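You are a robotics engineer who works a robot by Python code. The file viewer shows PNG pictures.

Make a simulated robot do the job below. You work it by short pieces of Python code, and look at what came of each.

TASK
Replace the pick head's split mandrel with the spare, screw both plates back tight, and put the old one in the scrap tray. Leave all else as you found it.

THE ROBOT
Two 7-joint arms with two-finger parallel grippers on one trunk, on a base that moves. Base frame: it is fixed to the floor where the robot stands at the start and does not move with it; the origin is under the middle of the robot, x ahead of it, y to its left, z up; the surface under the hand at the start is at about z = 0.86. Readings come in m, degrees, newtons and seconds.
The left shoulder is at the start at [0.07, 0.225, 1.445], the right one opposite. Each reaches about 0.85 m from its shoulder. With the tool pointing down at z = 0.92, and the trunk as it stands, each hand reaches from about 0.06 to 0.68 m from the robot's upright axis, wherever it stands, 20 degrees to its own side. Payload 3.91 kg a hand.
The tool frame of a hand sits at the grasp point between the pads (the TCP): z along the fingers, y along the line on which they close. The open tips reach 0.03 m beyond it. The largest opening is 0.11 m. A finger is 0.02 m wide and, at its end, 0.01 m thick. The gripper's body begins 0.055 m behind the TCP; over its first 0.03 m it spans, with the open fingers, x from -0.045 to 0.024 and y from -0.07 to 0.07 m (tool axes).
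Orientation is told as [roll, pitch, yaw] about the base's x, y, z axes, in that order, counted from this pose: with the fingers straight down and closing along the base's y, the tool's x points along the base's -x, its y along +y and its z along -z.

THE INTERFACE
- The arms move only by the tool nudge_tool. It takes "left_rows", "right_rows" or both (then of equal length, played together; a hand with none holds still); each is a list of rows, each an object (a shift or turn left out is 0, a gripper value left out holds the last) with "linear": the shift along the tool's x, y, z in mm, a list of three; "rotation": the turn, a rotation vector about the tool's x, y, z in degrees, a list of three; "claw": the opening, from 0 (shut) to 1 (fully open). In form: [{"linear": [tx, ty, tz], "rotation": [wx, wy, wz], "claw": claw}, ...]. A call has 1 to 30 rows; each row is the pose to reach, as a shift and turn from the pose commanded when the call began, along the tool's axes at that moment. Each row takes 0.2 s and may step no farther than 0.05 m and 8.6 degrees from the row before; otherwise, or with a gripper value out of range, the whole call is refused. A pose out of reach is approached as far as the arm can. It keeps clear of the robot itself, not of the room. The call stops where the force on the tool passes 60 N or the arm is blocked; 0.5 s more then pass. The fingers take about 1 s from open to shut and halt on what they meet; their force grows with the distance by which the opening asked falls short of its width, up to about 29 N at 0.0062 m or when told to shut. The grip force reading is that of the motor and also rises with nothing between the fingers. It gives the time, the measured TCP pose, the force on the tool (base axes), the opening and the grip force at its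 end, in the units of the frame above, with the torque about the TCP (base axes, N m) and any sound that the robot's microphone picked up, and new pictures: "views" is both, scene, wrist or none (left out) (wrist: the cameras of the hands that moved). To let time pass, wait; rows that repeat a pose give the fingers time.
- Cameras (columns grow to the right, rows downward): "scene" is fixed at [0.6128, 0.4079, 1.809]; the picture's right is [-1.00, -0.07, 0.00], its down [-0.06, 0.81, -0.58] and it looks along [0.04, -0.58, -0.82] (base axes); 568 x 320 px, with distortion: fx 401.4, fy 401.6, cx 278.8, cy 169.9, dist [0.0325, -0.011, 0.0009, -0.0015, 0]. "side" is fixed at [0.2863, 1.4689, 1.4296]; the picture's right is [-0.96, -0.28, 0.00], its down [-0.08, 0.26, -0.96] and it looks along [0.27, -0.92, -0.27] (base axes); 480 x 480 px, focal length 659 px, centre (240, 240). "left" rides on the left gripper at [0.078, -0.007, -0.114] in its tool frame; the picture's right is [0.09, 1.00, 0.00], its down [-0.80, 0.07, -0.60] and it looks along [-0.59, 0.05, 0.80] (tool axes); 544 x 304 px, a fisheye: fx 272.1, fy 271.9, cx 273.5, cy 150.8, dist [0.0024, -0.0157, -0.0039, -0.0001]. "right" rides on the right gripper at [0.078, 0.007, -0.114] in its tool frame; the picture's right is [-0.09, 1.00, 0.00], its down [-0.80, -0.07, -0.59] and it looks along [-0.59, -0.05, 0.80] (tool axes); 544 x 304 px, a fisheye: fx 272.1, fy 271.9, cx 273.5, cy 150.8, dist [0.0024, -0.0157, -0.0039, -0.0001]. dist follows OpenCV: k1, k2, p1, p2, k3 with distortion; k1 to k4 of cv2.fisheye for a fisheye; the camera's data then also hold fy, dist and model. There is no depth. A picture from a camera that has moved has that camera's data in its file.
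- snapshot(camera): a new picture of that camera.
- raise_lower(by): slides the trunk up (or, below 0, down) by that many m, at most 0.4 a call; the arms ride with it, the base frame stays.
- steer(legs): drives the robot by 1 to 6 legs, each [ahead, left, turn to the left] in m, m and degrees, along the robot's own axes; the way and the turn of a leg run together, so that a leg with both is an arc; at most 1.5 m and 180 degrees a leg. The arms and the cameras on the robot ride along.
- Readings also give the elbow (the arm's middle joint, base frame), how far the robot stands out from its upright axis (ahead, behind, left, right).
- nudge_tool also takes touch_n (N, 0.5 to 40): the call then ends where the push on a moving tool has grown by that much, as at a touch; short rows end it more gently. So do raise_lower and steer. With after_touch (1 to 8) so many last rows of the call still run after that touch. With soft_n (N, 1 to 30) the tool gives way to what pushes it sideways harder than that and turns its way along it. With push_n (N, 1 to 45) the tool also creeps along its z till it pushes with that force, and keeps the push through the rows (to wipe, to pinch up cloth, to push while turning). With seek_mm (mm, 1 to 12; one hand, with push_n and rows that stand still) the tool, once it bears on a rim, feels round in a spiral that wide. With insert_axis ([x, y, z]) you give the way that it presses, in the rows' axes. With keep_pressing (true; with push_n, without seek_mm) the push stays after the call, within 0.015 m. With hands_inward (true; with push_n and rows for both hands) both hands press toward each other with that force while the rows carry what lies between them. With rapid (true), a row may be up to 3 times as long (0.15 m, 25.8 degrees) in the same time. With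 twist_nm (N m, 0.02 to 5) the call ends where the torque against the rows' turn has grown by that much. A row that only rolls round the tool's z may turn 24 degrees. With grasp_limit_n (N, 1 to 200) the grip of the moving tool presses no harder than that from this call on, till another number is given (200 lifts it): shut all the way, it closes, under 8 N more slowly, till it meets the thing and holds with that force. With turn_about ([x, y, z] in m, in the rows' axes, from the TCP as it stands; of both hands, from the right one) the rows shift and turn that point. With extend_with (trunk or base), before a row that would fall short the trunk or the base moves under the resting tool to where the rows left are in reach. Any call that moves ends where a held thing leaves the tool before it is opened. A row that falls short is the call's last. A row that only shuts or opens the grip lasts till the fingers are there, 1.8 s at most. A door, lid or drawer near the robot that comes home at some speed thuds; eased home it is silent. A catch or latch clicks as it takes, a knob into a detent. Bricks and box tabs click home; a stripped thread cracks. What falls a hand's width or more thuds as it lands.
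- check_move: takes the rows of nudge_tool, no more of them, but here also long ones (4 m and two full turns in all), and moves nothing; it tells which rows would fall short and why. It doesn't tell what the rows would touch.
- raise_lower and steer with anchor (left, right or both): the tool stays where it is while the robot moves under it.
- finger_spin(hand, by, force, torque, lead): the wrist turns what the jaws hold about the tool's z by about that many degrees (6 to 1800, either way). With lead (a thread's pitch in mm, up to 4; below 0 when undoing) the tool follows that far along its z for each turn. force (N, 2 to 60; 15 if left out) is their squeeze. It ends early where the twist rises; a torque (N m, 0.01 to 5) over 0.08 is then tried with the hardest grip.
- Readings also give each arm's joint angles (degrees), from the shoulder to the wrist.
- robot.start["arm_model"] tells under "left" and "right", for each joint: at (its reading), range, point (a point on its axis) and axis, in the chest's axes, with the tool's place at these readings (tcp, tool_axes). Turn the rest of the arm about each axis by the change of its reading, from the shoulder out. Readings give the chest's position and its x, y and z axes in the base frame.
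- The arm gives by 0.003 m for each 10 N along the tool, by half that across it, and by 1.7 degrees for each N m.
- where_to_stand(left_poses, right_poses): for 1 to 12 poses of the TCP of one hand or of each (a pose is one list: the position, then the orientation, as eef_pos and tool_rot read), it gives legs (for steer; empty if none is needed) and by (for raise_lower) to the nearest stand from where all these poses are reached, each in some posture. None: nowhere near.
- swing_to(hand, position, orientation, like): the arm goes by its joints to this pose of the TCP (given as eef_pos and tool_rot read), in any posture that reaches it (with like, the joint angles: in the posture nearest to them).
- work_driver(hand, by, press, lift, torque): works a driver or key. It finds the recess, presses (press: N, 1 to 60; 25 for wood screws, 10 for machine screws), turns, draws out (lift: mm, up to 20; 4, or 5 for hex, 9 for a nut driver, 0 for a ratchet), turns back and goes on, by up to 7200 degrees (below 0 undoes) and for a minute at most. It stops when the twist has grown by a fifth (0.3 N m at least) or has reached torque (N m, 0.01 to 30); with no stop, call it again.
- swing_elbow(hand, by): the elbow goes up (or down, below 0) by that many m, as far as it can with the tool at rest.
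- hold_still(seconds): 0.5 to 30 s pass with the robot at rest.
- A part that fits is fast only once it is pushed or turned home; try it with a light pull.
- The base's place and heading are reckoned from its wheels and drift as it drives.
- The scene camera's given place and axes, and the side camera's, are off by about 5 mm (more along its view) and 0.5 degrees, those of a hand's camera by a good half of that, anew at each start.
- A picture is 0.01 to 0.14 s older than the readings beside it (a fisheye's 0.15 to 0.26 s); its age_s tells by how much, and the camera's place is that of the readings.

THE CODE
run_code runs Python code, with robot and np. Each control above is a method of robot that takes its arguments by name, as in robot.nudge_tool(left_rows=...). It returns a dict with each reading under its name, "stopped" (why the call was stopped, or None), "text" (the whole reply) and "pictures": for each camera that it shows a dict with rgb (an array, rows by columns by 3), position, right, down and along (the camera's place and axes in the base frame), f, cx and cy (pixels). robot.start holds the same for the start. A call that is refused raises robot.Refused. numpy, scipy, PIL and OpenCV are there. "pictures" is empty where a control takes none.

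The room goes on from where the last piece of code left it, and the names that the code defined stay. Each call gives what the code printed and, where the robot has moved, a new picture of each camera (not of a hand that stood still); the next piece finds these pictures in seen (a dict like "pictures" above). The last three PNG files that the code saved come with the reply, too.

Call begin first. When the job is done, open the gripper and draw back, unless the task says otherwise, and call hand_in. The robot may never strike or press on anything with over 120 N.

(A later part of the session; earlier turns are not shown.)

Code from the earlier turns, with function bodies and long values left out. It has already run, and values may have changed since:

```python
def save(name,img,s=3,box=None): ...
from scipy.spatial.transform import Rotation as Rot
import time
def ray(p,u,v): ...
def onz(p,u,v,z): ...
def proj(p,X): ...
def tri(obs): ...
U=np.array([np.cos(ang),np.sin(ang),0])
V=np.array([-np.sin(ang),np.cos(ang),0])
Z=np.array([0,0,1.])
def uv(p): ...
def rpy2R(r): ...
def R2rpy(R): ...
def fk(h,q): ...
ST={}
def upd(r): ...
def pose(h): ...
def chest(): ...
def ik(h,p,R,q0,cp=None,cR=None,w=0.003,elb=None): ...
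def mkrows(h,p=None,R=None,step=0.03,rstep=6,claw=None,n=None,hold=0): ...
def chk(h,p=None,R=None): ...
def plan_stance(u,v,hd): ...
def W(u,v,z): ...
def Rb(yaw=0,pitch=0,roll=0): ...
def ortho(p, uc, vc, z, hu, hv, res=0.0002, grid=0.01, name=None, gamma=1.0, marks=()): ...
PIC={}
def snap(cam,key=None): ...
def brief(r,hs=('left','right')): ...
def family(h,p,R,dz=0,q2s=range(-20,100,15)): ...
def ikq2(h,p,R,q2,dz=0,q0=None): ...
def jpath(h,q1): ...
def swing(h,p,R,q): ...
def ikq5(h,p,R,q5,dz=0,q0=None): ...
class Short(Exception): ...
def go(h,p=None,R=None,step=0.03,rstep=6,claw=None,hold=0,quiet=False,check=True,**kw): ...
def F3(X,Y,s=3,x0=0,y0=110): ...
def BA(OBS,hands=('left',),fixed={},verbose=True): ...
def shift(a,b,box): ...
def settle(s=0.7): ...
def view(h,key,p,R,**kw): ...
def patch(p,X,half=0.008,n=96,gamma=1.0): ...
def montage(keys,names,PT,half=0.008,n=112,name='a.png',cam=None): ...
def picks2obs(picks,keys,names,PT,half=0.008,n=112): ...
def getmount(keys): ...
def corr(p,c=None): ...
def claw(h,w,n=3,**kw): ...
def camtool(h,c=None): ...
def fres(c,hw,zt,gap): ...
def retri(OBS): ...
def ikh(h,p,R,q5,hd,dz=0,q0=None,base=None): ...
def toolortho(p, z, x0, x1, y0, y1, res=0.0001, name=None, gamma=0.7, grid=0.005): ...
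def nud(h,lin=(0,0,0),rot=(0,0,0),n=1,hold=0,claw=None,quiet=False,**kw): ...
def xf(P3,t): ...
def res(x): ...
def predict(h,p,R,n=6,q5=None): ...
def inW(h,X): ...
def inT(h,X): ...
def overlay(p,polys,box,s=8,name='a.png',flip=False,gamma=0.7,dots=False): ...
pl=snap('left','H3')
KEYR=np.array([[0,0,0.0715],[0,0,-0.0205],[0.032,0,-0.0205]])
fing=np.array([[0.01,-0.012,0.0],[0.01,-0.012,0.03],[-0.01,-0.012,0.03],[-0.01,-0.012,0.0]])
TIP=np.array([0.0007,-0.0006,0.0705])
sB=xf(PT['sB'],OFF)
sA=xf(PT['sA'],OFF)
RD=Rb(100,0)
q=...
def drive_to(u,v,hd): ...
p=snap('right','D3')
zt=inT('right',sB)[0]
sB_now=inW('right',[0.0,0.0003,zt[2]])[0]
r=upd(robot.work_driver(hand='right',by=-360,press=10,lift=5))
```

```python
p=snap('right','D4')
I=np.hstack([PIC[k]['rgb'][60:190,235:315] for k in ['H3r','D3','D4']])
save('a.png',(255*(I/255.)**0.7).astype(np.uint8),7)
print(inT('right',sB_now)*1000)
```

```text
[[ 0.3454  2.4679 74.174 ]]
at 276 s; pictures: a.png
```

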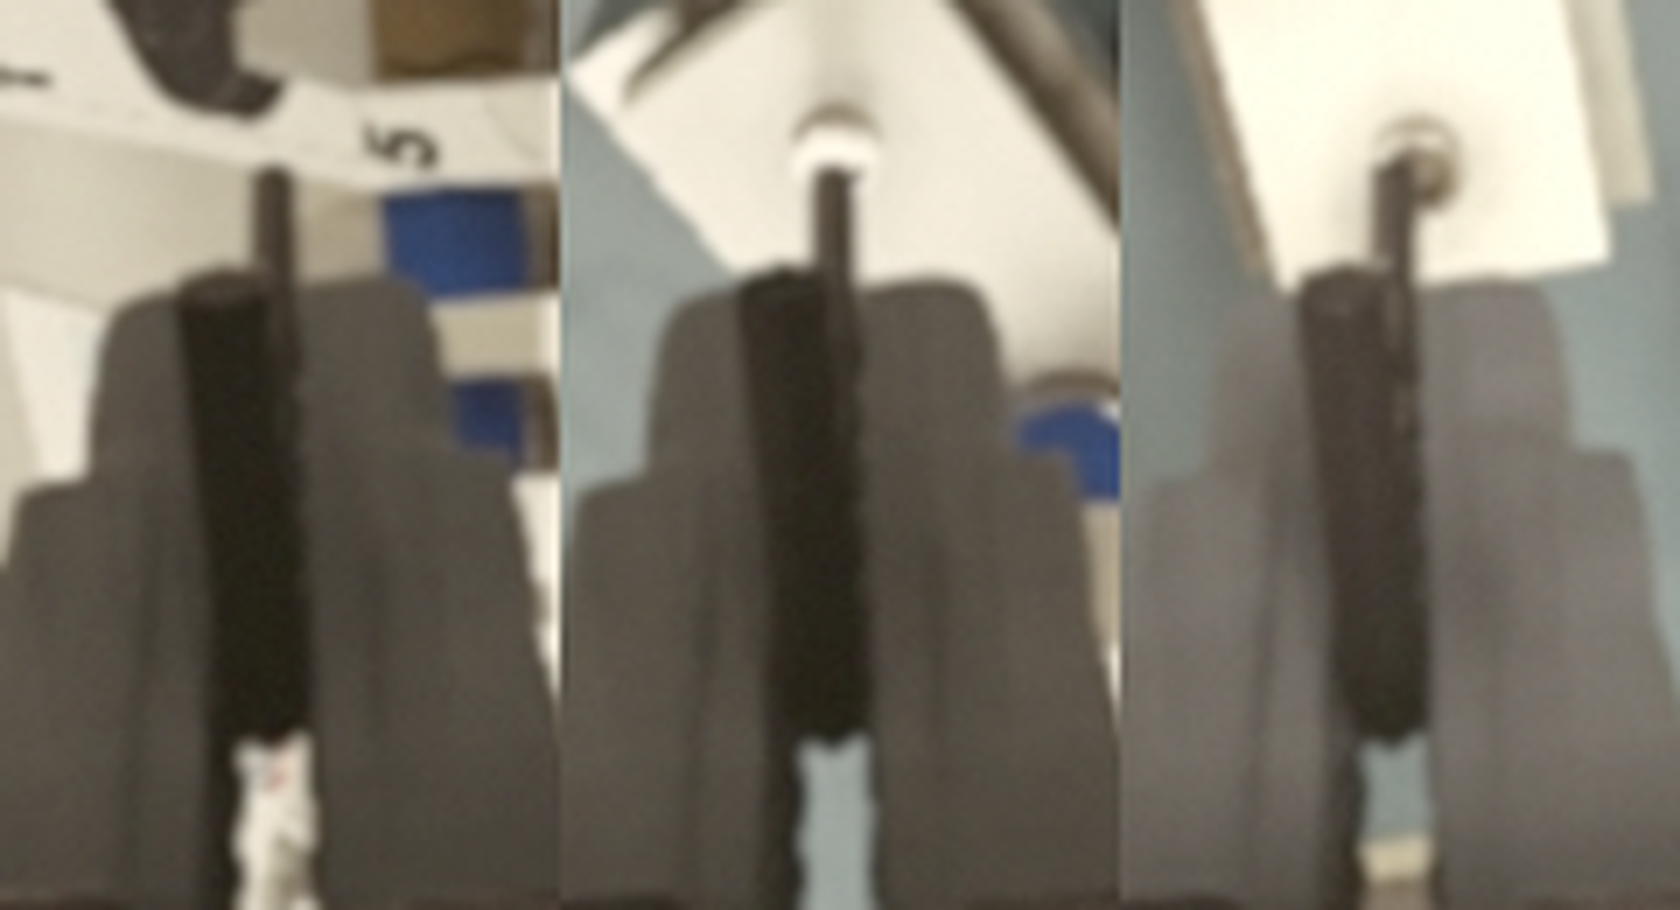

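```python
def place(h,p,R,tol=0.0008,it=4,off=np.zeros(3),quiet=True):
    for i in range(it):
        r=go(h,p-R@off,R,quiet=True); r=settle(0.5)
        e=inW(h,off)[0]-p
        if np.linalg.norm(e)<tol: break
    if not quiet: brief(r,[h])
    print('place err',np.round(uv(e)*1000,1),'iters',i+1); return r
t0=time.time()
nud('right',(0,0,-6),n=2,quiet=True)
place('right',sB_now+Z*0.007,Rb(-60,0),off=TIP,quiet=False)
p=snap('right','D5');zt=inT('right',sB_now+Z*0.001)[0];print(zt*1000)
toolortho(p,zt[2],-0.02,0.03,-0.025,0.025,name='a.png',gamma=1.5)
```

```text
t=282.1 stopped=None
 right uv [ 0.6341 -0.2477  1.0439] rotb [ -0.1  -0.3 -60.2] F [ 0.6 -0.1 -0.7] T [ 0.01  0.01 -0.01] w 0.0047 gf 28.7 q [48.4, -3.6, -2.3, 40.8, 41.4, -88.6, 15.1] elb [ 0.293 -0.177  1.26 ]
place err [-0.7 -0.1  0.8] iters 4
[ 0.5009  0.1144 77.2711]
at 282 s; pictures: scene, right, side, a.png
```

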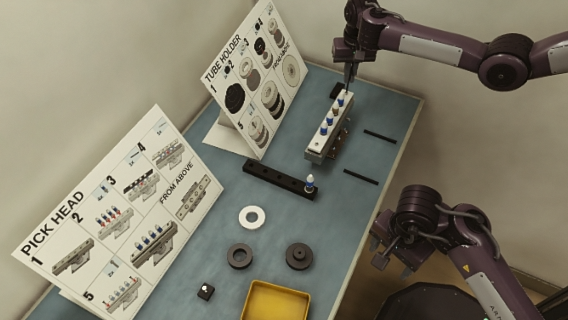

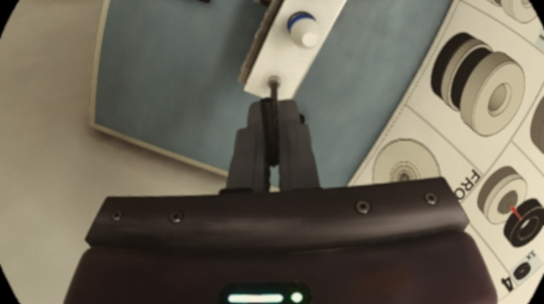

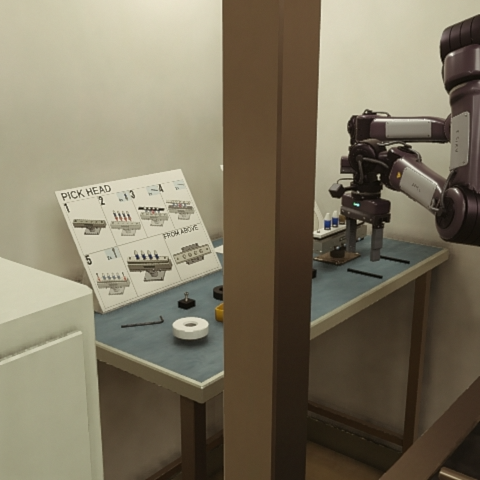

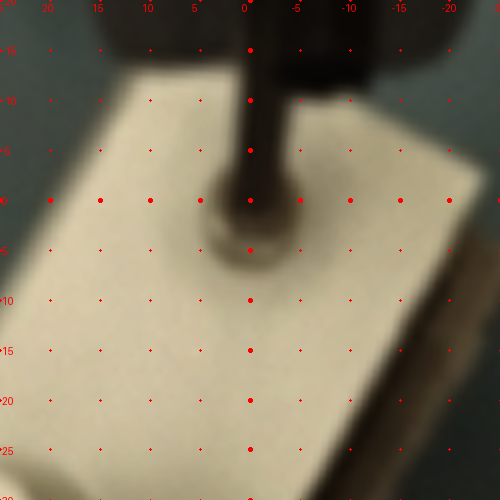

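```python
t0=time.time()
r=upd(robot.work_driver(hand='right',by=-1800,press=10,lift=5)); brief(r,['right']); print(time.time()-t0)
```

```text
t=339.8 stopped=None
 right uv [ 0.6324 -0.2485  1.0462] rotb [   0.    -1.  -157.7] F [ 0.3  0.1 -0.1] T [-0.02  0.02  0.01] w 0.0047 gf 29.7 q [65.3, 9.5, -21.6, 16.2, -68.1, -65.1, -143.4] elb [ 0.323 -0.244  1.336]
  >> turned: -431.0
53.46071982383728
at 340 s; pictures: scene, right, side
```

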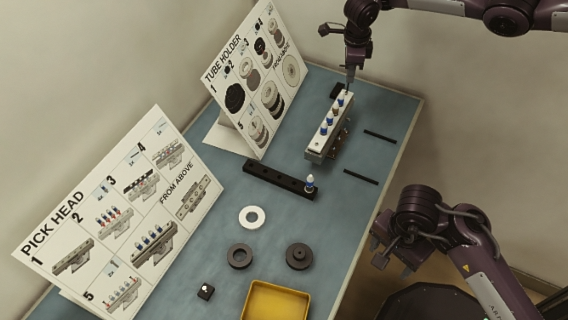

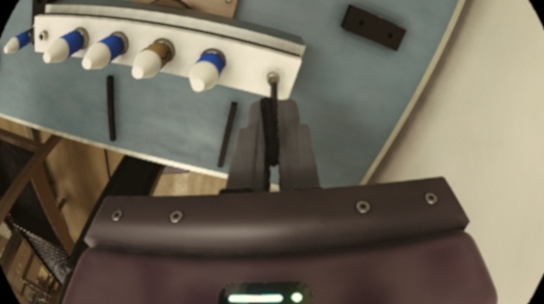

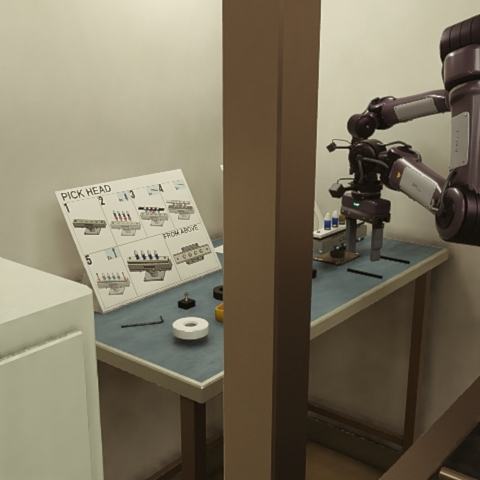

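```python
def feel(h,P3,R,off,d=14,touch=2.5):
    go(h,P3-R@off,R,quiet=True);settle(0.5)
    r=nud(h,(0,0,d),n=int(d*2),touch_n=touch,quiet=True);r2=settle(0.5)
    z=inW(h,off)[0];print('feel',uv(z)*1000,bool(r['stopped']),r2[h+'_force'])
    nud(h,(0,0,-8),n=2,quiet=True);return z[2]
r=go('right',sB_now+Z*0.012-Rb(-230,0)@TIP,Rb(-230,0))
r=go('right',sB_now+Z*0.012-Rb(60,0)@TIP,Rb(60,0))
zB=feel('right',sB_now+Z*0.010+0.0035*U,Rb(60,0),TIP)
zP=feel('right',sB_now+Z*0.006+0.012*V,Rb(60,0),TIP)
print(zB-zP)
```

```text
t=342.8 stopped=None
 right uv [ 0.6324 -0.2479  1.0477] rotb [  0.2  -0.3 129.7] F [-0.3  0.3 -0.5] T [-0.01 -0.01 -0.03] w 0.0047 gf 28.7 q [59.8, 9.2, -10.5, 24.2, -65.5, -74.8, -75.5] elb [ 0.313 -0.242  1.312]
t=346.2 stopped=None
 right uv [ 0.6333 -0.2457  1.0495] rotb [-0.2  0.  60. ] F [ 0.3 -0.4 -0.2] T [-0.01 -0.02  0.01] w 0.0047 gf 29.2 q [49.6, 4.9, 2.6, 39.6, -48.0, -88.5, -25.4] elb [ 0.288 -0.221  1.267]
feel [ 636.9065 -246.7985  971.8025] True [-0.4, 0.2, 0.8]
feel [ 633.3283 -236.6455  961.8958] True [1.4, 0.4, 0.6]
0.009906713015330304
at 359 s; pictures: scene, right, side
```

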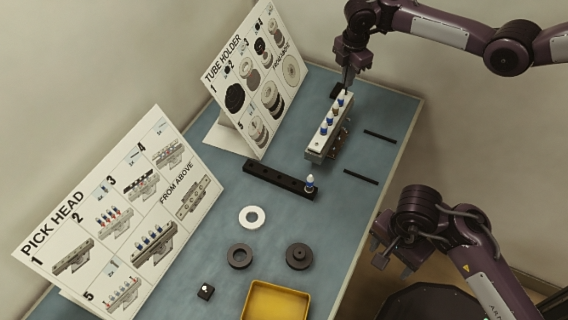

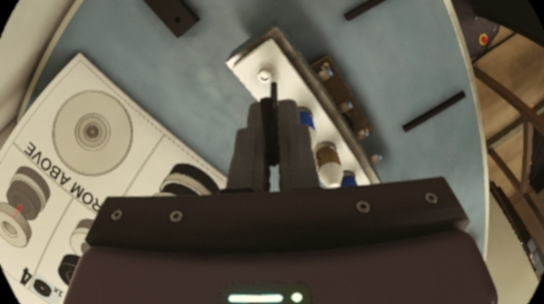

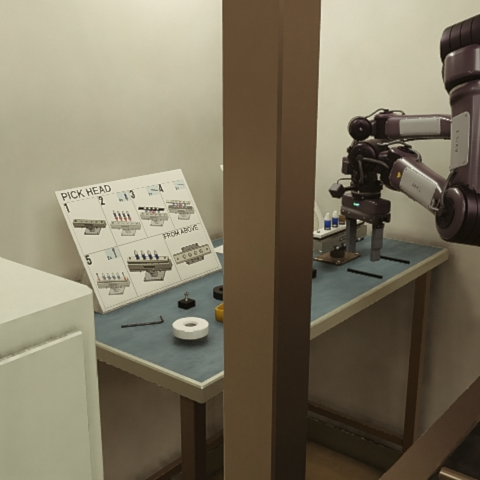

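```python
def yaw_of(h):
    Rm=Rot.from_euler('z',23.3,degrees=True).as_matrix()@pose(h)[1]; return R2rpy(Rm)[2]
def unwind(h,target_yaw,P3,off):
    # turn to target_yaw along the way that unwinds joint 5 + joint 7
    for i in range(4):
        q=ST[h+'_joint angles']; sgn=-1 if h=='right' else 1
        y=yaw_of(h); roll=sgn*(q[4]+q[6])   # about the yaw relative to the arm
        base=(y-roll+180)%360-180           # arm heading
        want=(target_yaw-base+180)%360-180
        d=want-roll
        st=float(np.clip(d,-120,120))
        if abs(d)<=120: R=Rb(target_yaw,0)
        else: R=Rb(y+st,0)
        go(h,P3-R@off,R,quiet=True)
        if abs(d)<=120: break
LOG=[]
def drive(S,top,by,press=10,lift=5,yaw=0,**kw):
    tipz=inW('right',TIP)[0][2]
    if tipz<top+0.008: nud('right',(0,0,-(top+0.009-tipz)*1000),n=2,quiet=True)
    P3=np.array([S[0],S[1],top+0.009]); unwind('right',yaw,P3,TIP)
    place('right',P3-Z*0.003,Rb(yaw,0),off=TIP,tol=0.001)
    r=upd(robot.work_driver(hand='right',by=by,press=press,lift=lift,**kw)); brief(r,['right'])
    print('   tip',uv(inW('right',TIP)[0])*1000); LOG.append(r); return r
top=0.9705
for i in range(2):
    r=drive(sB_now,top,-1800)
    top+=abs(r.get('turned',0))/360*0.001
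    if r['stopped']: break
nud('right',(0,0,-6),n=2,quiet=True)
unwind('right',30,np.array([sB_now[0],sB_now[1],top+0.010]),TIP)
zB=feel('right',np.array([sB_now[0],sB_now[1],top+0.007])+0.0035*U,Rb(30,0),TIP)
```

```text
place err [ 0.3 -0.5  0.7] iters 1
t=414.5 stopped=None
 right uv [ 0.6324 -0.249   1.0446] rotb [  -0.2   -1.1 -163.2] F [-0.2 -0.1 -0.1] T [ 0.03 -0.03  0.02] w 0.0047 gf 29.0 q [65.9, 9.1, -21.7, 14.5, -66.7, -64.6, -139.4] elb [ 0.327 -0.239  1.338]
  >> turned: -91.0
   tip [ 631.4837 -248.3594  974.1021]
place err [-0.9  1.1  1. ] iters 4
t=478.0 stopped=None
 right uv [ 0.6318 -0.2485  1.0487] rotb [  -0.7   -1.6 -164.2] F [ 0.3 -0.1  0.6] T [-0.01 -0.02 -0.03] w 0.0047 gf 28.8 q [66.9, 8.9, -21.2, 12.9, -66.7, -65.0, -139.1] elb [ 0.328 -0.237  1.35 ]
  >> turned: -675.0
   tip [ 630.2227 -247.4874  978.2205]
feel [ 637.244  -245.8191  973.403 ] True [0.4, -0.7, 1.1]
at 493 s; pictures: scene, right, side
```

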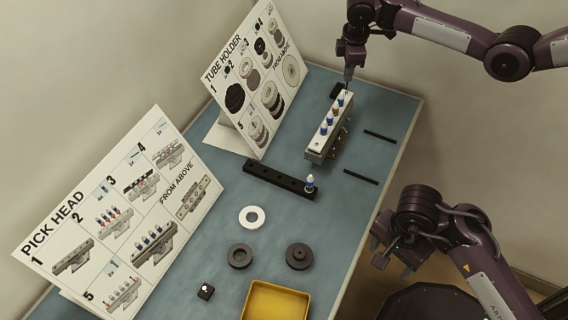

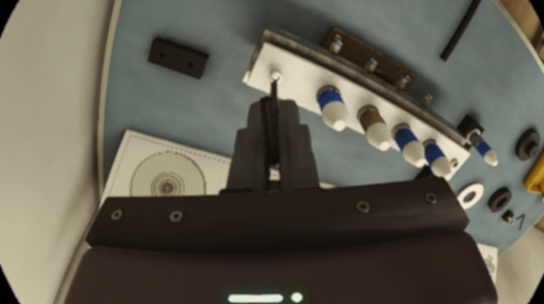

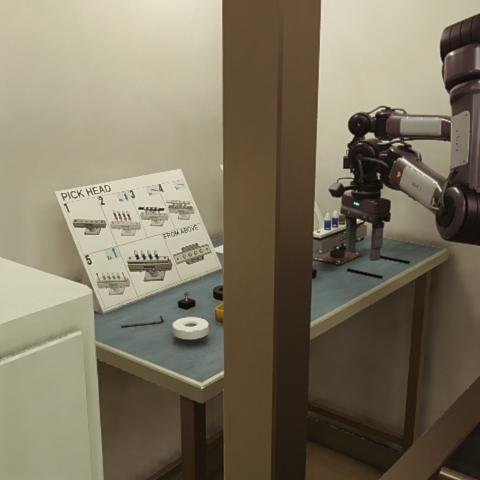

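```python
def feeltop(S,top):
    nud('right',(0,0,-6),n=2,quiet=True)
    unwind('right',0,np.array([S[0],S[1],top+0.010]),TIP)
    return feel('right',np.array([S[0],S[1],top+0.006])+0.003*U,Rb(0,0),TIP)
top=0.9725;turnsB=1556
for i in range(3):
    r=drive(sB_now,top,-1800)
    turnsB+=abs(r.get('turned',0));top+=abs(r.get('turned',0))/360*0.001
    z=feeltop(sB_now,top);print('turns',turnsB/360,'top',z)
    top=min(top,z+0.0005)
    if r['stopped']: break
```

```text
place err [-1.   0.8 -1.3] iters 4
t=566.4 stopped=it comes no further out
 right uv [ 0.6319 -0.2493  1.0455] rotb [  -0.6   -2.3 -173.5] F [ 0.2  0.5 -0.4] T [-0.01  0.03 -0.01] w 0.0047 gf 29.3 q [65.9, 8.6, -17.4, 13.2, -63.7, -68.5, -133.6] elb [ 0.325 -0.239  1.341]
  >> turned: -511.0
  >> stopped: it comes no further out
   tip [ 629.667  -248.1816  975.0388]
feel [ 637.2036 -247.2658  972.9058] True [-0.1, -0.4, -0.8]
turns 5.741666666666666 top 0.9729057861300446
at 583 s; pictures: scene, right, side
```

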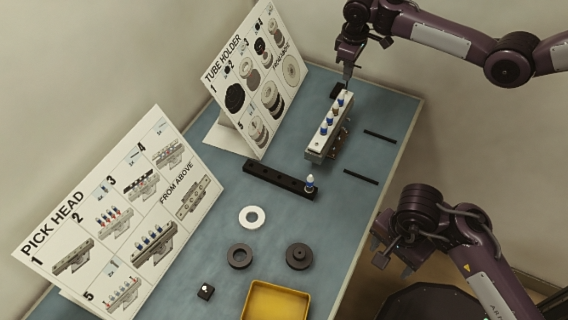

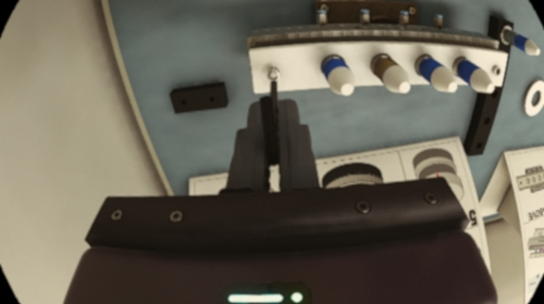

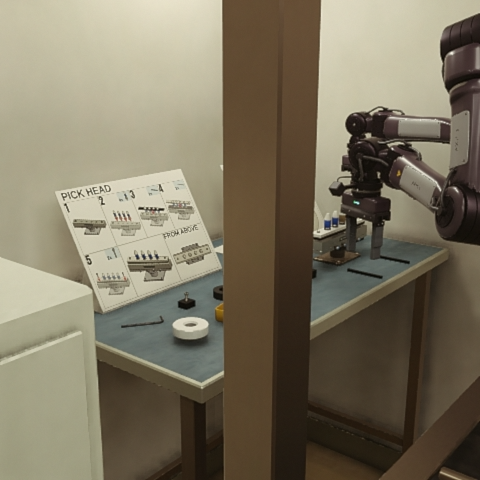

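```python
def tipgo(P3,R,**kw): return go('right',P3-R@TIP,R,**kw)
tipgo(W(0.634,-0.248,0.985),Rb(0,0),quiet=True)
tipgo(W(0.57,-0.24,0.985),Rb(40,0),quiet=True)
drive_to(0.028,0.075,-8)
tipgo(W(0.575,-0.04,0.985),Rb(60,0))
sA_now=sA+(sB_now-sB)
tipgo(sA_now+Z*0.018,Rb(60,0),quiet=True)
place('right',sA_now+Z*0.012,Rb(60,0),off=TIP,quiet=False)
p=snap('right','D6');zt=inT('right',sA_now+Z*0.001)[0];print(zt*1000)
toolortho(p,zt[2],-0.02,0.03,-0.025,0.025,name='a.png',gamma=1.5)
```

```text
None
base [0.0328 0.0742 0.    ] -7.699999999999999
t=587.1 stopped=None
 left uv [0.3746 0.2281 1.0372] rotb [  -0.1   -0.4 -109.9] F [ 1.7 -0.2  0. ] T [-0.    0.01  0.  ] w 0.0695 gf 0.1 q [-18.2, 22.2, -24.5, 127.9, 45.1, -106.0, -115.4] elb [0.076 0.404 1.172]
 right uv [ 0.5901 -0.2304  1.0526] rotb [-0.3  0.4 39.8] F [1.1 1.1 0. ] T [-0.01  0.01  0.  ] w 0.0047 gf 28.9 q [28.4, -0.4, 3.5, 73.8, -11.2, -101.9, -39.7] elb [ 0.229 -0.176  1.189]
t=589.4 stopped=None
 right uv [ 0.5724 -0.0397  1.0607] rotb [-0.2 -0.5 60. ] F [-0.5 -0.2 -0.2] T [-0.02 -0.05  0.  ] w 0.0047 gf 28.9 q [25.5, -10.0, -17.1, 76.3, -4.5, -103.1, -43.8] elb [ 0.223 -0.118  1.186]
t=595.9 stopped=None
 right uv [ 0.6335 -0.031   1.0471] rotb [ 0.3 -0.1 60.1] F [-0.   0.9  0.5] T [-0.01 -0.01  0.01] w 0.0047 gf 29.2 q [39.4, -13.2, -14.7, 53.0, -4.1, -94.2, -44.2] elb [ 0.279 -0.114  1.231]
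place err [ 1.1  0.1 -1.1] iters 4
[ 1.3709  0.2977 80.3986]
at 596 s; pictures: scene, right, left, side, a.png
```

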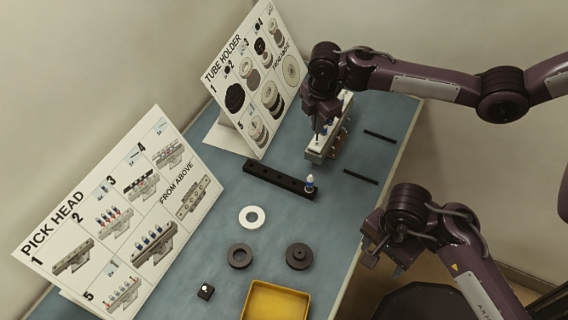

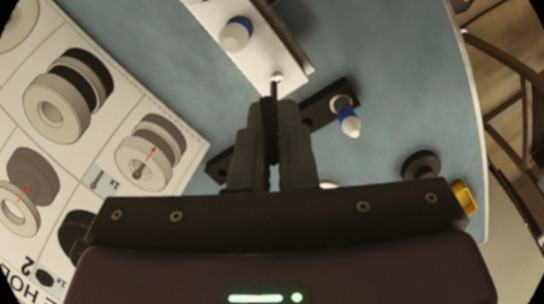

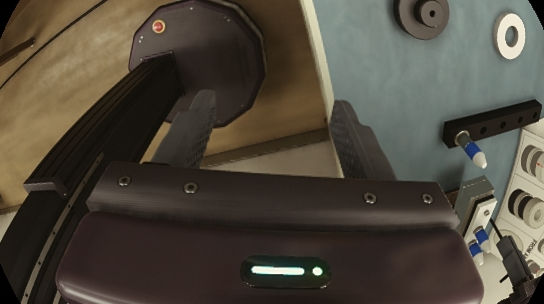

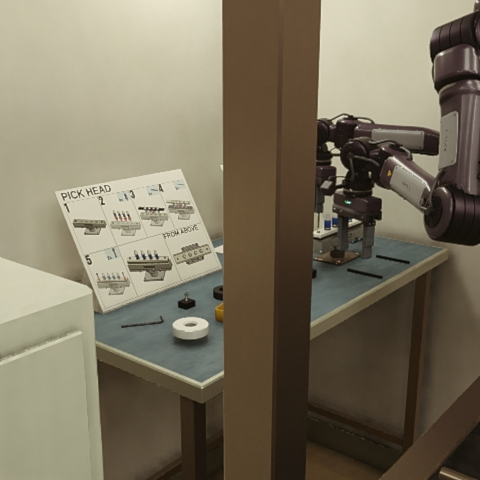

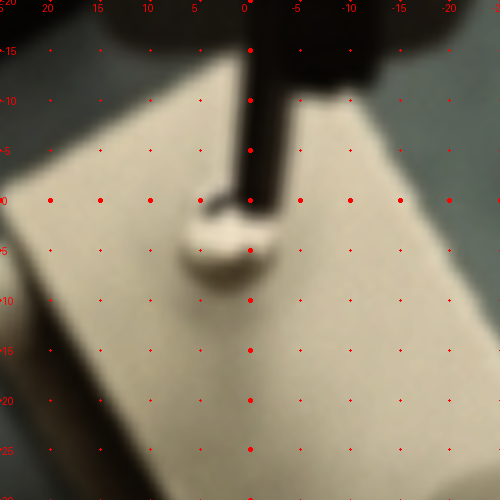

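```python
I=np.hstack([PIC[k]['rgb'][60:190,245:305] for k in ['D3','D4','D5','D6']])
save('a.png',(255*(I/255.)**0.7).astype(np.uint8),7)
tipgo(W(0.632,-0.03,0.995),Rb(60,0),quiet=True)
tipgo(W(0.55,-0.01,0.98),Rb(0,0))
chk('left',W(0.52,0.12,0.97),Rb(-80,-45))
predict('left',W(0.52,0.12,0.97),Rb(-80,-45))
```

```text
Traceback (most recent call last):
  File "code61", line 5, in <module>
    tipgo(W(0.55,-0.01,0.98),Rb(0,0))
    ~~~~~^^^^^^^^^^^^^^^^^^^^^^^^^^^^
  File "code60", line 2, in tipgo
    def tipgo(P3,R,**kw): return go('right',P3-R@TIP,R,**kw)
                                 ~~^^^^^^^^^^^^^^^^^^^^^^^^^
  File "code22", line 6, in go
    if 'every row is in reach' not in t: raise Short(t)
                                         ^^^^^^^^^^^^^^
Short: right hand would fall short: row 4, 5, 6, 7, 8, 9, 10, 11 (row 4: the arm would meet the robot's body; short by 0.011 m and 8.0 degrees; another posture of the arm reaches the last pose; with extend_with the robot looks for a place from which the rows are in reach)
at 596 s; pictures: scene, right, side, a.png
```

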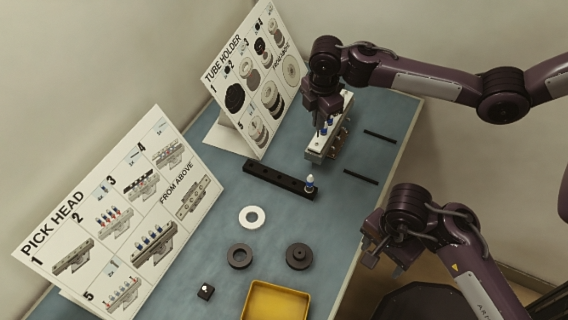

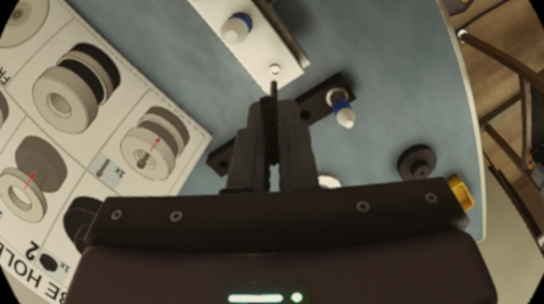

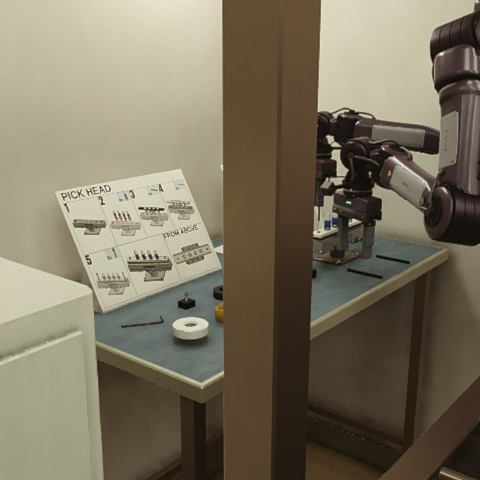

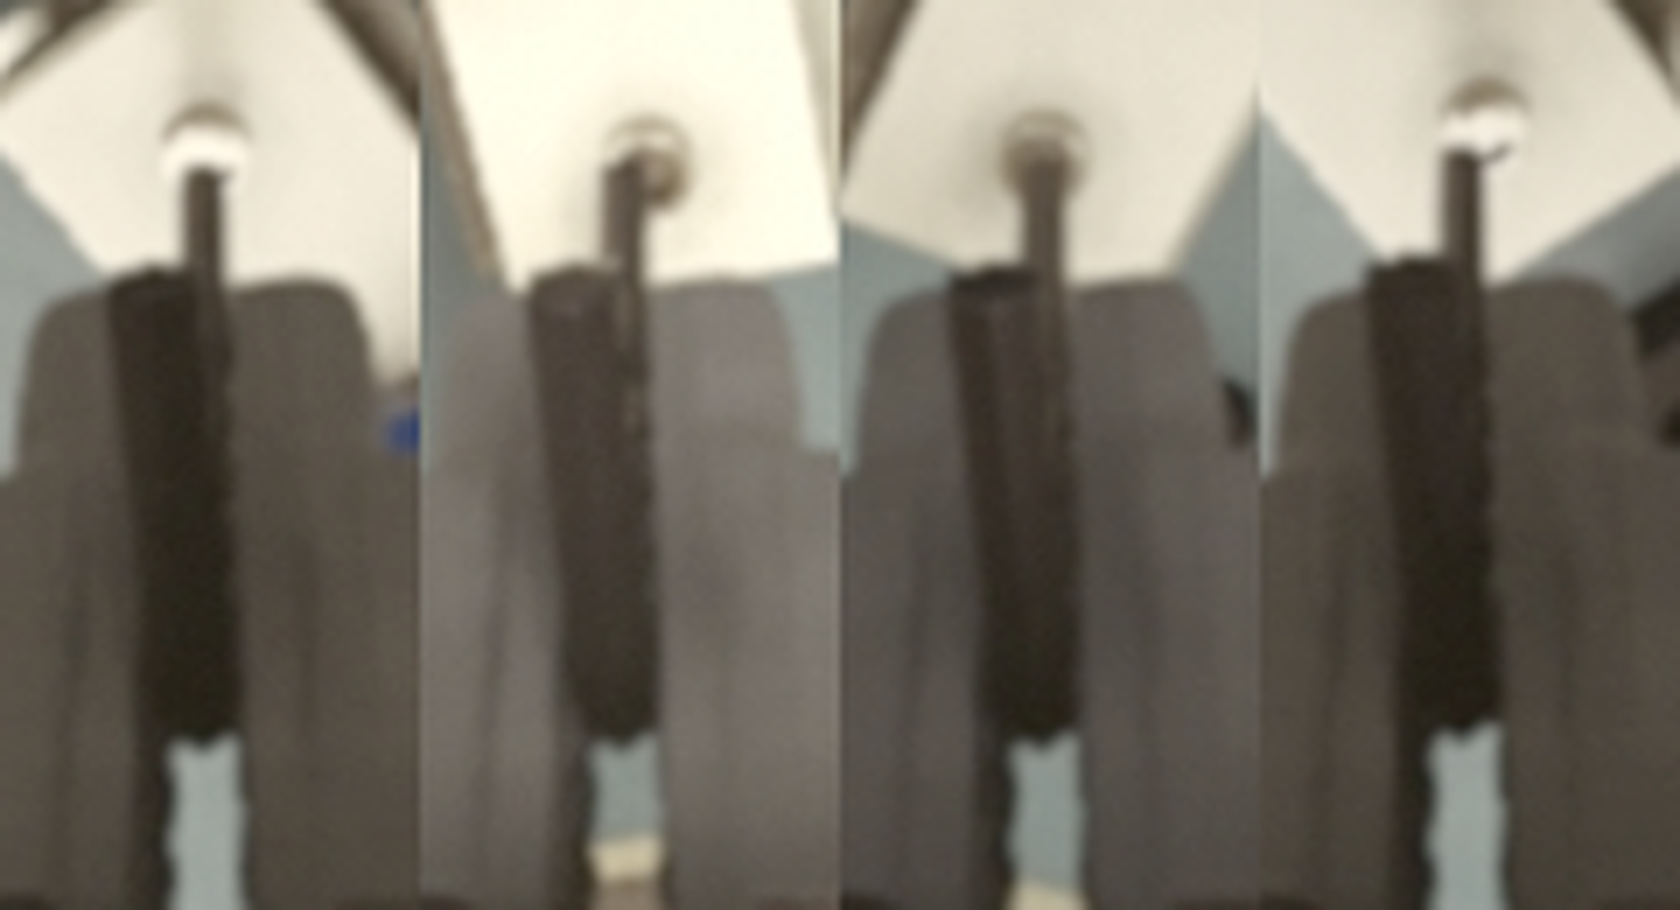

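```python
LV=(W(0.50,0.07,0.985),Rb(-38,-45))
predict('left',*LV)
r=go('left',*LV);settle()
tipgo(sA_now+Z*0.014,Rb(55,0),quiet=True);settle()
pl=snap('left','V1')
fing=np.array([[0.01,0.012,0.0],[0.01,0.012,0.03],[-0.01,0.012,0.03],[-0.01,0.012,0.0]])
q=proj(corr(pl),inW('right',TIP))[0];print(q)
x0,y0=int(q[0])-50,int(q[1])-35
overlay(pl,[inW('right',KEYR),inW('right',fing)],(x0,y0,x0+100,y0+120),10,'a.png',flip=True)
```

```text
[ -17.   11.  -21.  123.   50. -101. -117.] 0.0 elb [0.071 0.35  1.155] wr [0.381 0.227 1.217]
   [ -17.   -4.  -15.  119.   53.  -93. -120.] 0.0 elb [0.061 0.276 1.153] wr [0.388 0.222 1.203]
   [-19. -23.  11. 117. -36. -82. -52.] 0.0 elb [0.045 0.189 1.176] wr [0.393 0.213 1.186]
   [-20. -23.   8. 114. -28. -72. -47.] 0.0 elb [0.041 0.189 1.177] wr [0.394 0.199 1.165]
   [-20. -23.   5. 109. -21. -60. -40.] 0.0 elb [0.039 0.188 1.178] wr [0.394 0.179 1.143]
   [-20. -23.   1. 104. -14. -47. -33.] 0.0 elb [0.042 0.186 1.178] wr [0.394 0.153 1.119]
Traceback (most recent call last):
  File "code62", line 4, in <module>
    r=go('left',*LV);settle()
  File "code22", line 6, in go
    if 'every row is in reach' not in t: raise Short(t)
                                         ^^^^^^^^^^^^^^
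Short: left hand would fall short: row 6, 7, 8, 9, 10, 11, 12, 13, 14 (row 6: the arm would meet the robot's body; short by 0.011 m and 4.0 degrees; another posture of the arm reaches the last pose; with extend_with the robot looks for a place from which the rows are in reach)
at 596 s; pictures: scene, side
```

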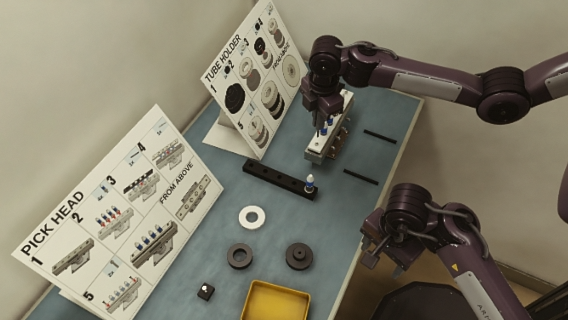

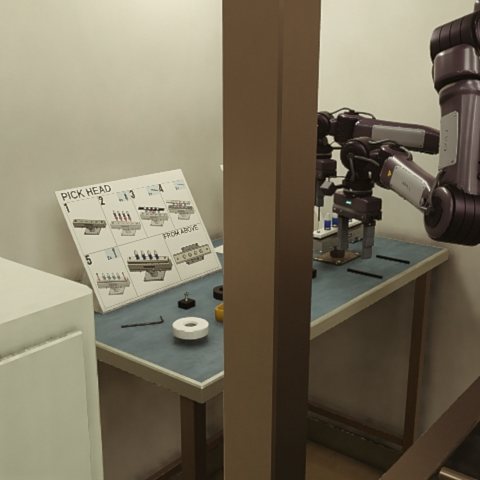

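```python
r=go('left',W(0.47,0.12,0.98),Rb(-80,0))
r=go('left',W(0.50,0.08,0.96),Rb(-25,0))
r=go('left',W(0.52,0.07,0.985),Rb(-27,-45));settle()
tipgo(sA_now+Z*0.014,Rb(55,0),quiet=True);settle()
pl=snap('left','V1')
fing=np.array([[0.01,0.012,0.0],[0.01,0.012,0.03],[-0.01,0.012,0.03],[-0.01,0.012,0.0]])
q=proj(corr(pl),inW('right',TIP))[0];print(q)
x0,y0=int(q[0])-50,int(q[1])-35
overlay(pl,[inW('right',KEYR),inW('right',fing)],(x0,y0,x0+100,y0+100),10,'a.png',flip=True)
```

```text
t=598.3 stopped=None
 left uv [0.4702 0.1144 0.9813] rotb [ -0.   -0.1 -80. ] F [-0.2 -0.4  0.2] T [ 0.02 -0.   -0.02] w 0.0695 gf 0.0 q [5.4, 4.9, -33.7, 94.9, 47.9, -99.4, -86.3] elb [0.18  0.295 1.147]
t=600.9 stopped=None
 left uv [0.5005 0.082  0.9598] rotb [ -0.1   0.2 -25.1] F [-0.4 -0.6 -0.1] T [ 0.02 -0.05 -0.02] w 0.0695 gf 0.2 q [14.7, -5.9, -33.3, 75.7, 69.8, -93.3, -53.4] elb [0.215 0.236 1.161]
t=603.6 stopped=None
 left uv [0.5178 0.0717 0.987 ] rotb [  0.1 -45.1 -26.9] F [ 0.5  0.9 -0.1] T [0. 0. 0.] w 0.0695 gf 0.0 q [-17.4, -8.1, -14.0, 103.0, 3.9, -42.9, -16.4] elb [0.055 0.251 1.154]
[227.3525 154.6232]
at 606 s; pictures: scene, right, left, side, a.png
```

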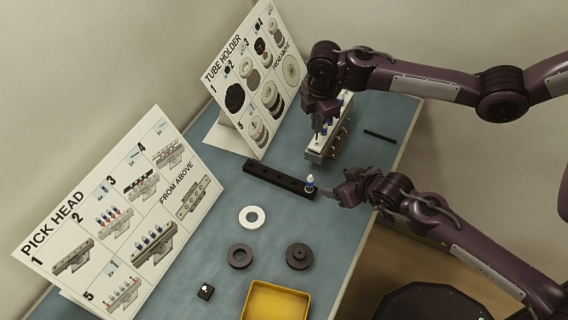

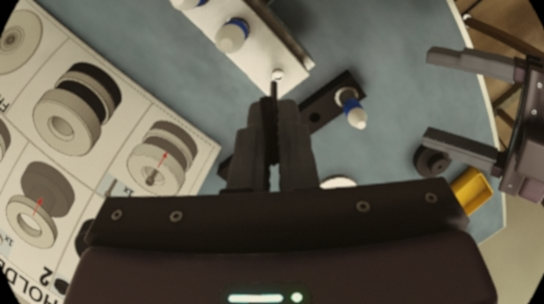

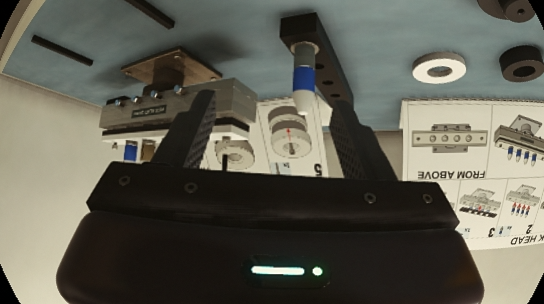

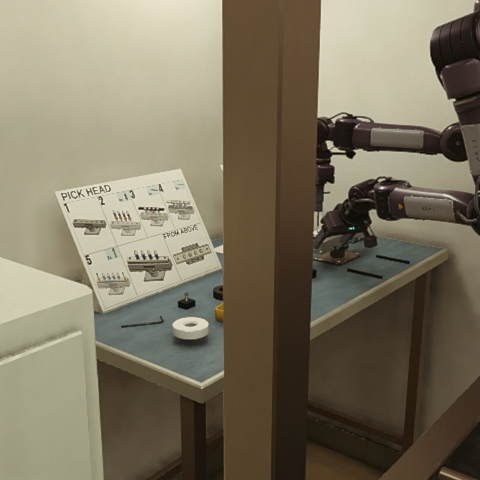

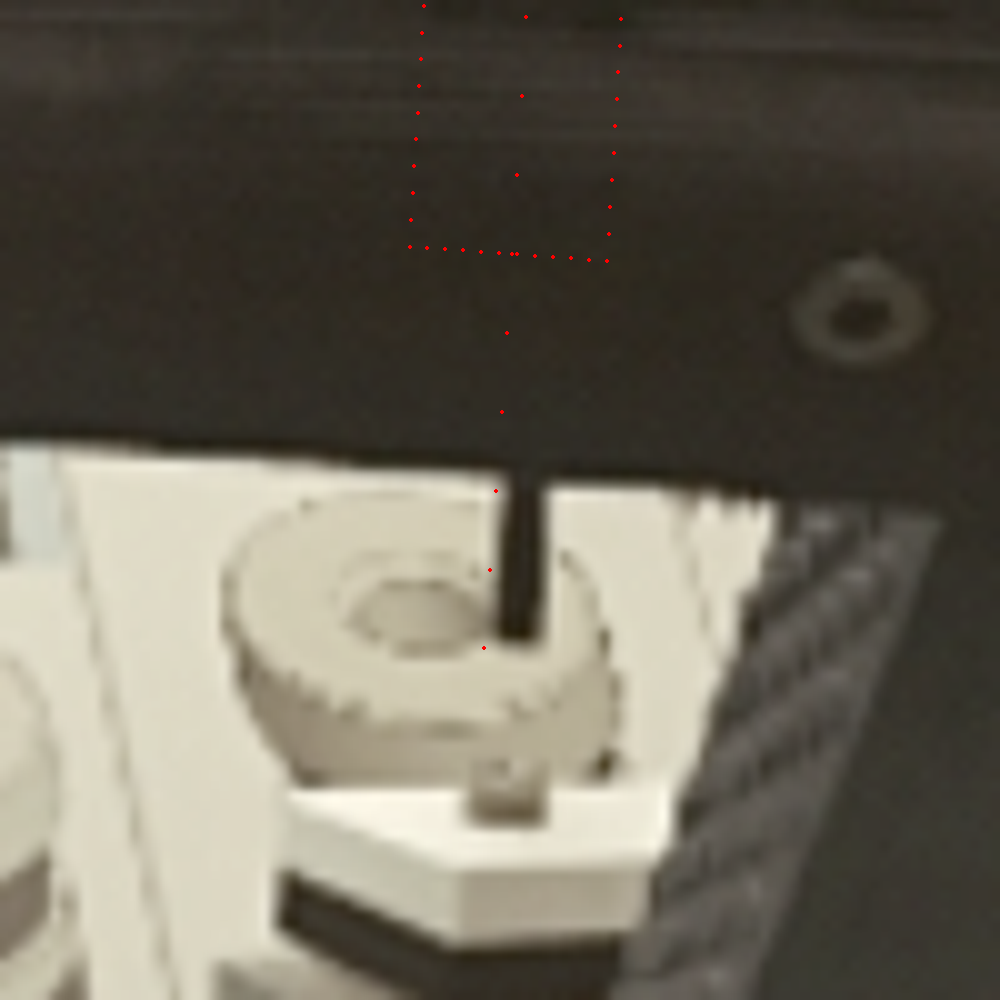

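```python
TIP=np.array([0.0026,-0.0006,0.0705])
p=PIC['D6'];sA_now=p['tcp']+p['R']@np.array([0.0017,0.0022,0.0804]);print(uv(sA_now))
zA0=feel('right',sA_now+Z*0.007+0.0035*U,Rb(55,0),TIP)
nud('right',(0,0,-3),quiet=True)
zPA=feel('right',sA_now+Z*0.007-0.012*V,Rb(55,0),TIP,d=16)
print('head over plate',zA0-zPA)
nud('right',(0,0,-8),n=2,quiet=True)
top=zA0
r=drive(sA_now,top,-1800,yaw=40)
turnsA=abs(r.get('turned',0))
settle();pl=snap('left','V2');save('a.png',pl['rgb'][::-1,::-1][120:200,280:360],10)
```

```text
[ 0.6305 -0.0311  0.9667]
feel [631.8476 -30.4167 967.6925] True [0.2, 0.4, 1.0]
Traceback (most recent call last):
  File "code64", line 6, in <module>
    zPA=feel('right',sA_now+Z*0.007-0.012*V,Rb(55,0),TIP,d=16)
  File "code57", line 4, in feel
    r=nud(h,(0,0,d),n=int(d*2),touch_n=touch,quiet=True);r2=settle(0.5)
  File "code36", line 8, in nud
    r=upd(robot.nudge_tool(**{h+'_rows':rows},**kw))
          ~~~~~~~~~~~~~~~~^^^^^^^^^^^^^^^^^^^^^^^^^
Refused: the rows must be a list of 1 to 30 entries
at 614 s; pictures: scene, right, side
```

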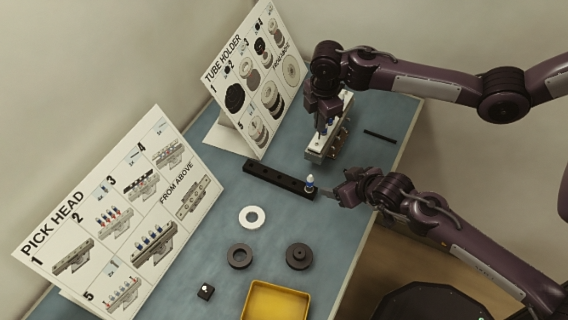

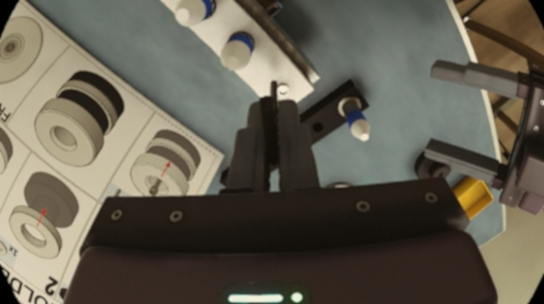

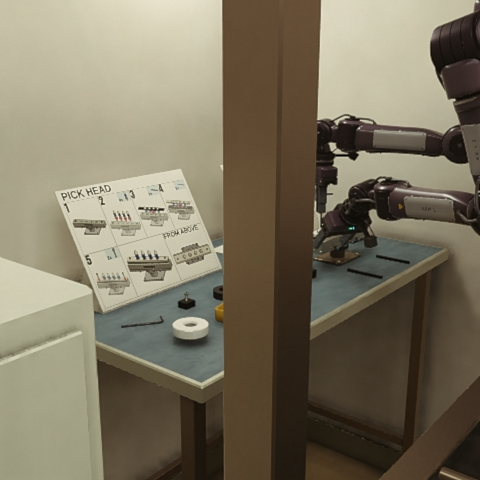

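```python
top=zA0
r=drive(sA_now,top,-1800,yaw=40)
turnsA=abs(r.get('turned',0))
settle();pl=snap('left','V2');save('a.png',pl['rgb'][::-1,::-1][120:200,280:360],10)
```

```text
place err [-0.  -0.5  0.3] iters 1
t=670.5 stopped=None
 right uv [ 0.6292 -0.0324  1.0426] rotb [  -0.2   -2.3 -133.3] F [-0.5  0.6 -0.3] T [ 0.03 -0.01  0.  ] w 0.0047 gf 28.9 q [65.9, -9.6, -35.5, 15.7, -72.4, -61.3, -141.2] elb [ 0.35  -0.133  1.339]
  >> turned: -584.0
   tip [628.4386 -31.9445 972.055 ]
at 671 s; pictures: scene, right, side, a.png
```

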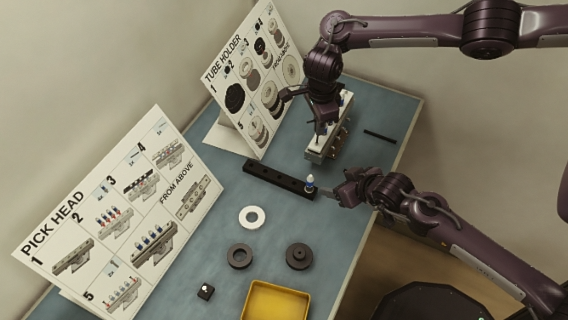

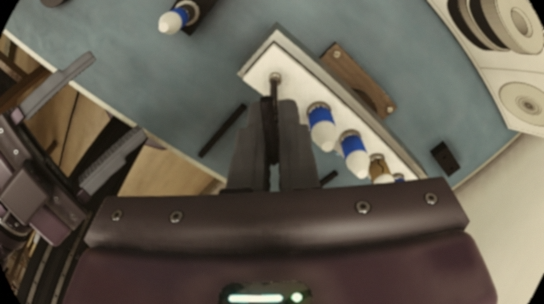

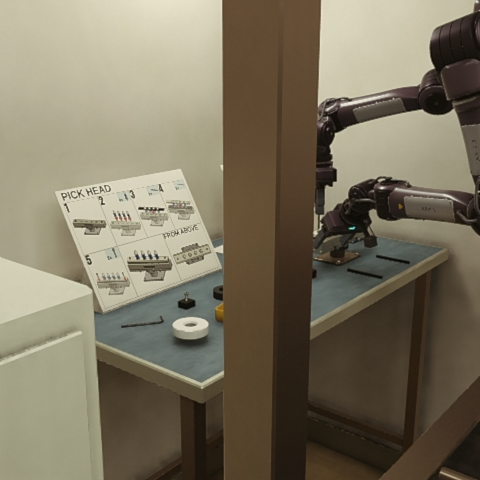

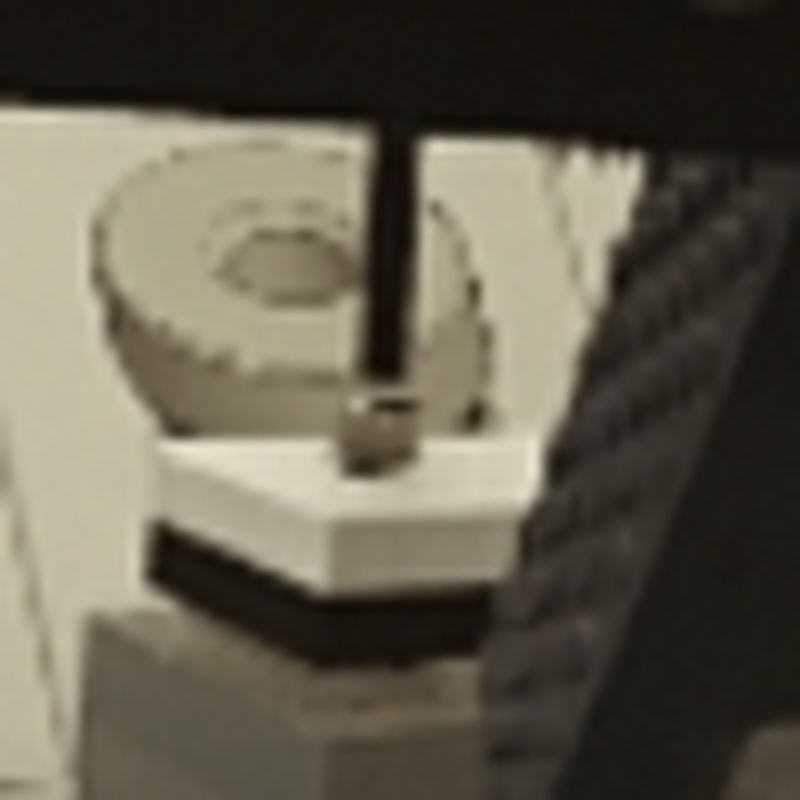

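```python
ims=[PIC['V1']['rgb'],PIC['V2']['rgb']]
top=zA0+turnsA/360*0.001
for i in range(4):
    r=drive(sA_now,top,-1800,yaw=40)
    turnsA+=abs(r.get('turned',0));top=min(zA0+turnsA/360*0.001,0.9735)
    settle();ims.append(snap('left')['rgb']);print('turns',turnsA/360)
    if r['stopped']: break
save('a.png',np.hstack([a[::-1,::-1][135:185,303:333] for a in ims]),10)
snap('right','D7')
I=np.hstack([PIC[k]['rgb'][60:190,245:305] for k in ['D3','D6','D7']])
save('b.png',(255*(I/255.)**0.7).astype(np.uint8),6)
```

```text
place err [ 0.2 -0.2 -0.9] iters 3
t=731.8 stopped=None
 right uv [ 0.6277 -0.033   1.0459] rotb [  -0.1   -2.8 -127.4] F [ 0.1  0.  -0.4] T [ 0.01 -0.02 -0.02] w 0.0047 gf 29.5 q [66.9, -9.7, -36.5, 15.2, -74.0, -60.8, -145.5] elb [ 0.352 -0.131  1.342]
  >> turned: -664.0
   tip [626.6547 -33.2229 975.3583]
turns 3.466666666666667
place err [ 0.8 -1.6  2.4] iters 4
t=805.6 stopped=None
 right uv [ 0.629  -0.033   1.0459] rotb [  -0.5   -2.8 -144.9] F [-0.9 -0.  -0.2] T [-0.05 -0.02  0.01] w 0.0047 gf 29.1 q [66.2, -9.9, -32.0, 14.6, -71.6, -64.0, -131.8] elb [ 0.351 -0.133  1.341]
  >> turned: -41.0
   tip [627.652  -32.4664 975.3651]
turns 3.5805555555555557
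place err [0.6 0.1 0.9] iters 4
t=870.2 stopped=None
 right uv [ 0.6284 -0.0314  1.0479] rotb [  -0.4   -3.1 -129.7] F [-0.5 -0.9 -0.5] T [-0.04  0.05 -0.02] w 0.0047 gf 28.8 q [66.3, -10.1, -32.7, 15.0, -72.4, -64.4, -145.6] elb [ 0.353 -0.131  1.342]
  >> turned: -663.0
   tip [626.7539 -31.6505 977.3685]
turns 5.4222222222222225
place err [ 0.4 -0.5  0.4] iters 3
t=945.3 stopped=the bit has found no recess
 right uv [ 0.6327 -0.0373  1.0427] rotb [-0.4 -4.  64.2] F [ 0.2 -0.6  0.6] T [ 0.02 -0.    0.01] w 0.0047 gf 28.6 q [41.6, -10.7, -7.2, 49.8, -43.2, -89.9, -16.3] elb [ 0.287 -0.13   1.238]
  >> turned: 0.0
  >> stopped: the bit has found no recess
   tip [634.7354 -35.6442 972.1963]
turns 5.4222222222222225
at 946 s; pictures: scene, right, side, a.png, b.png
```

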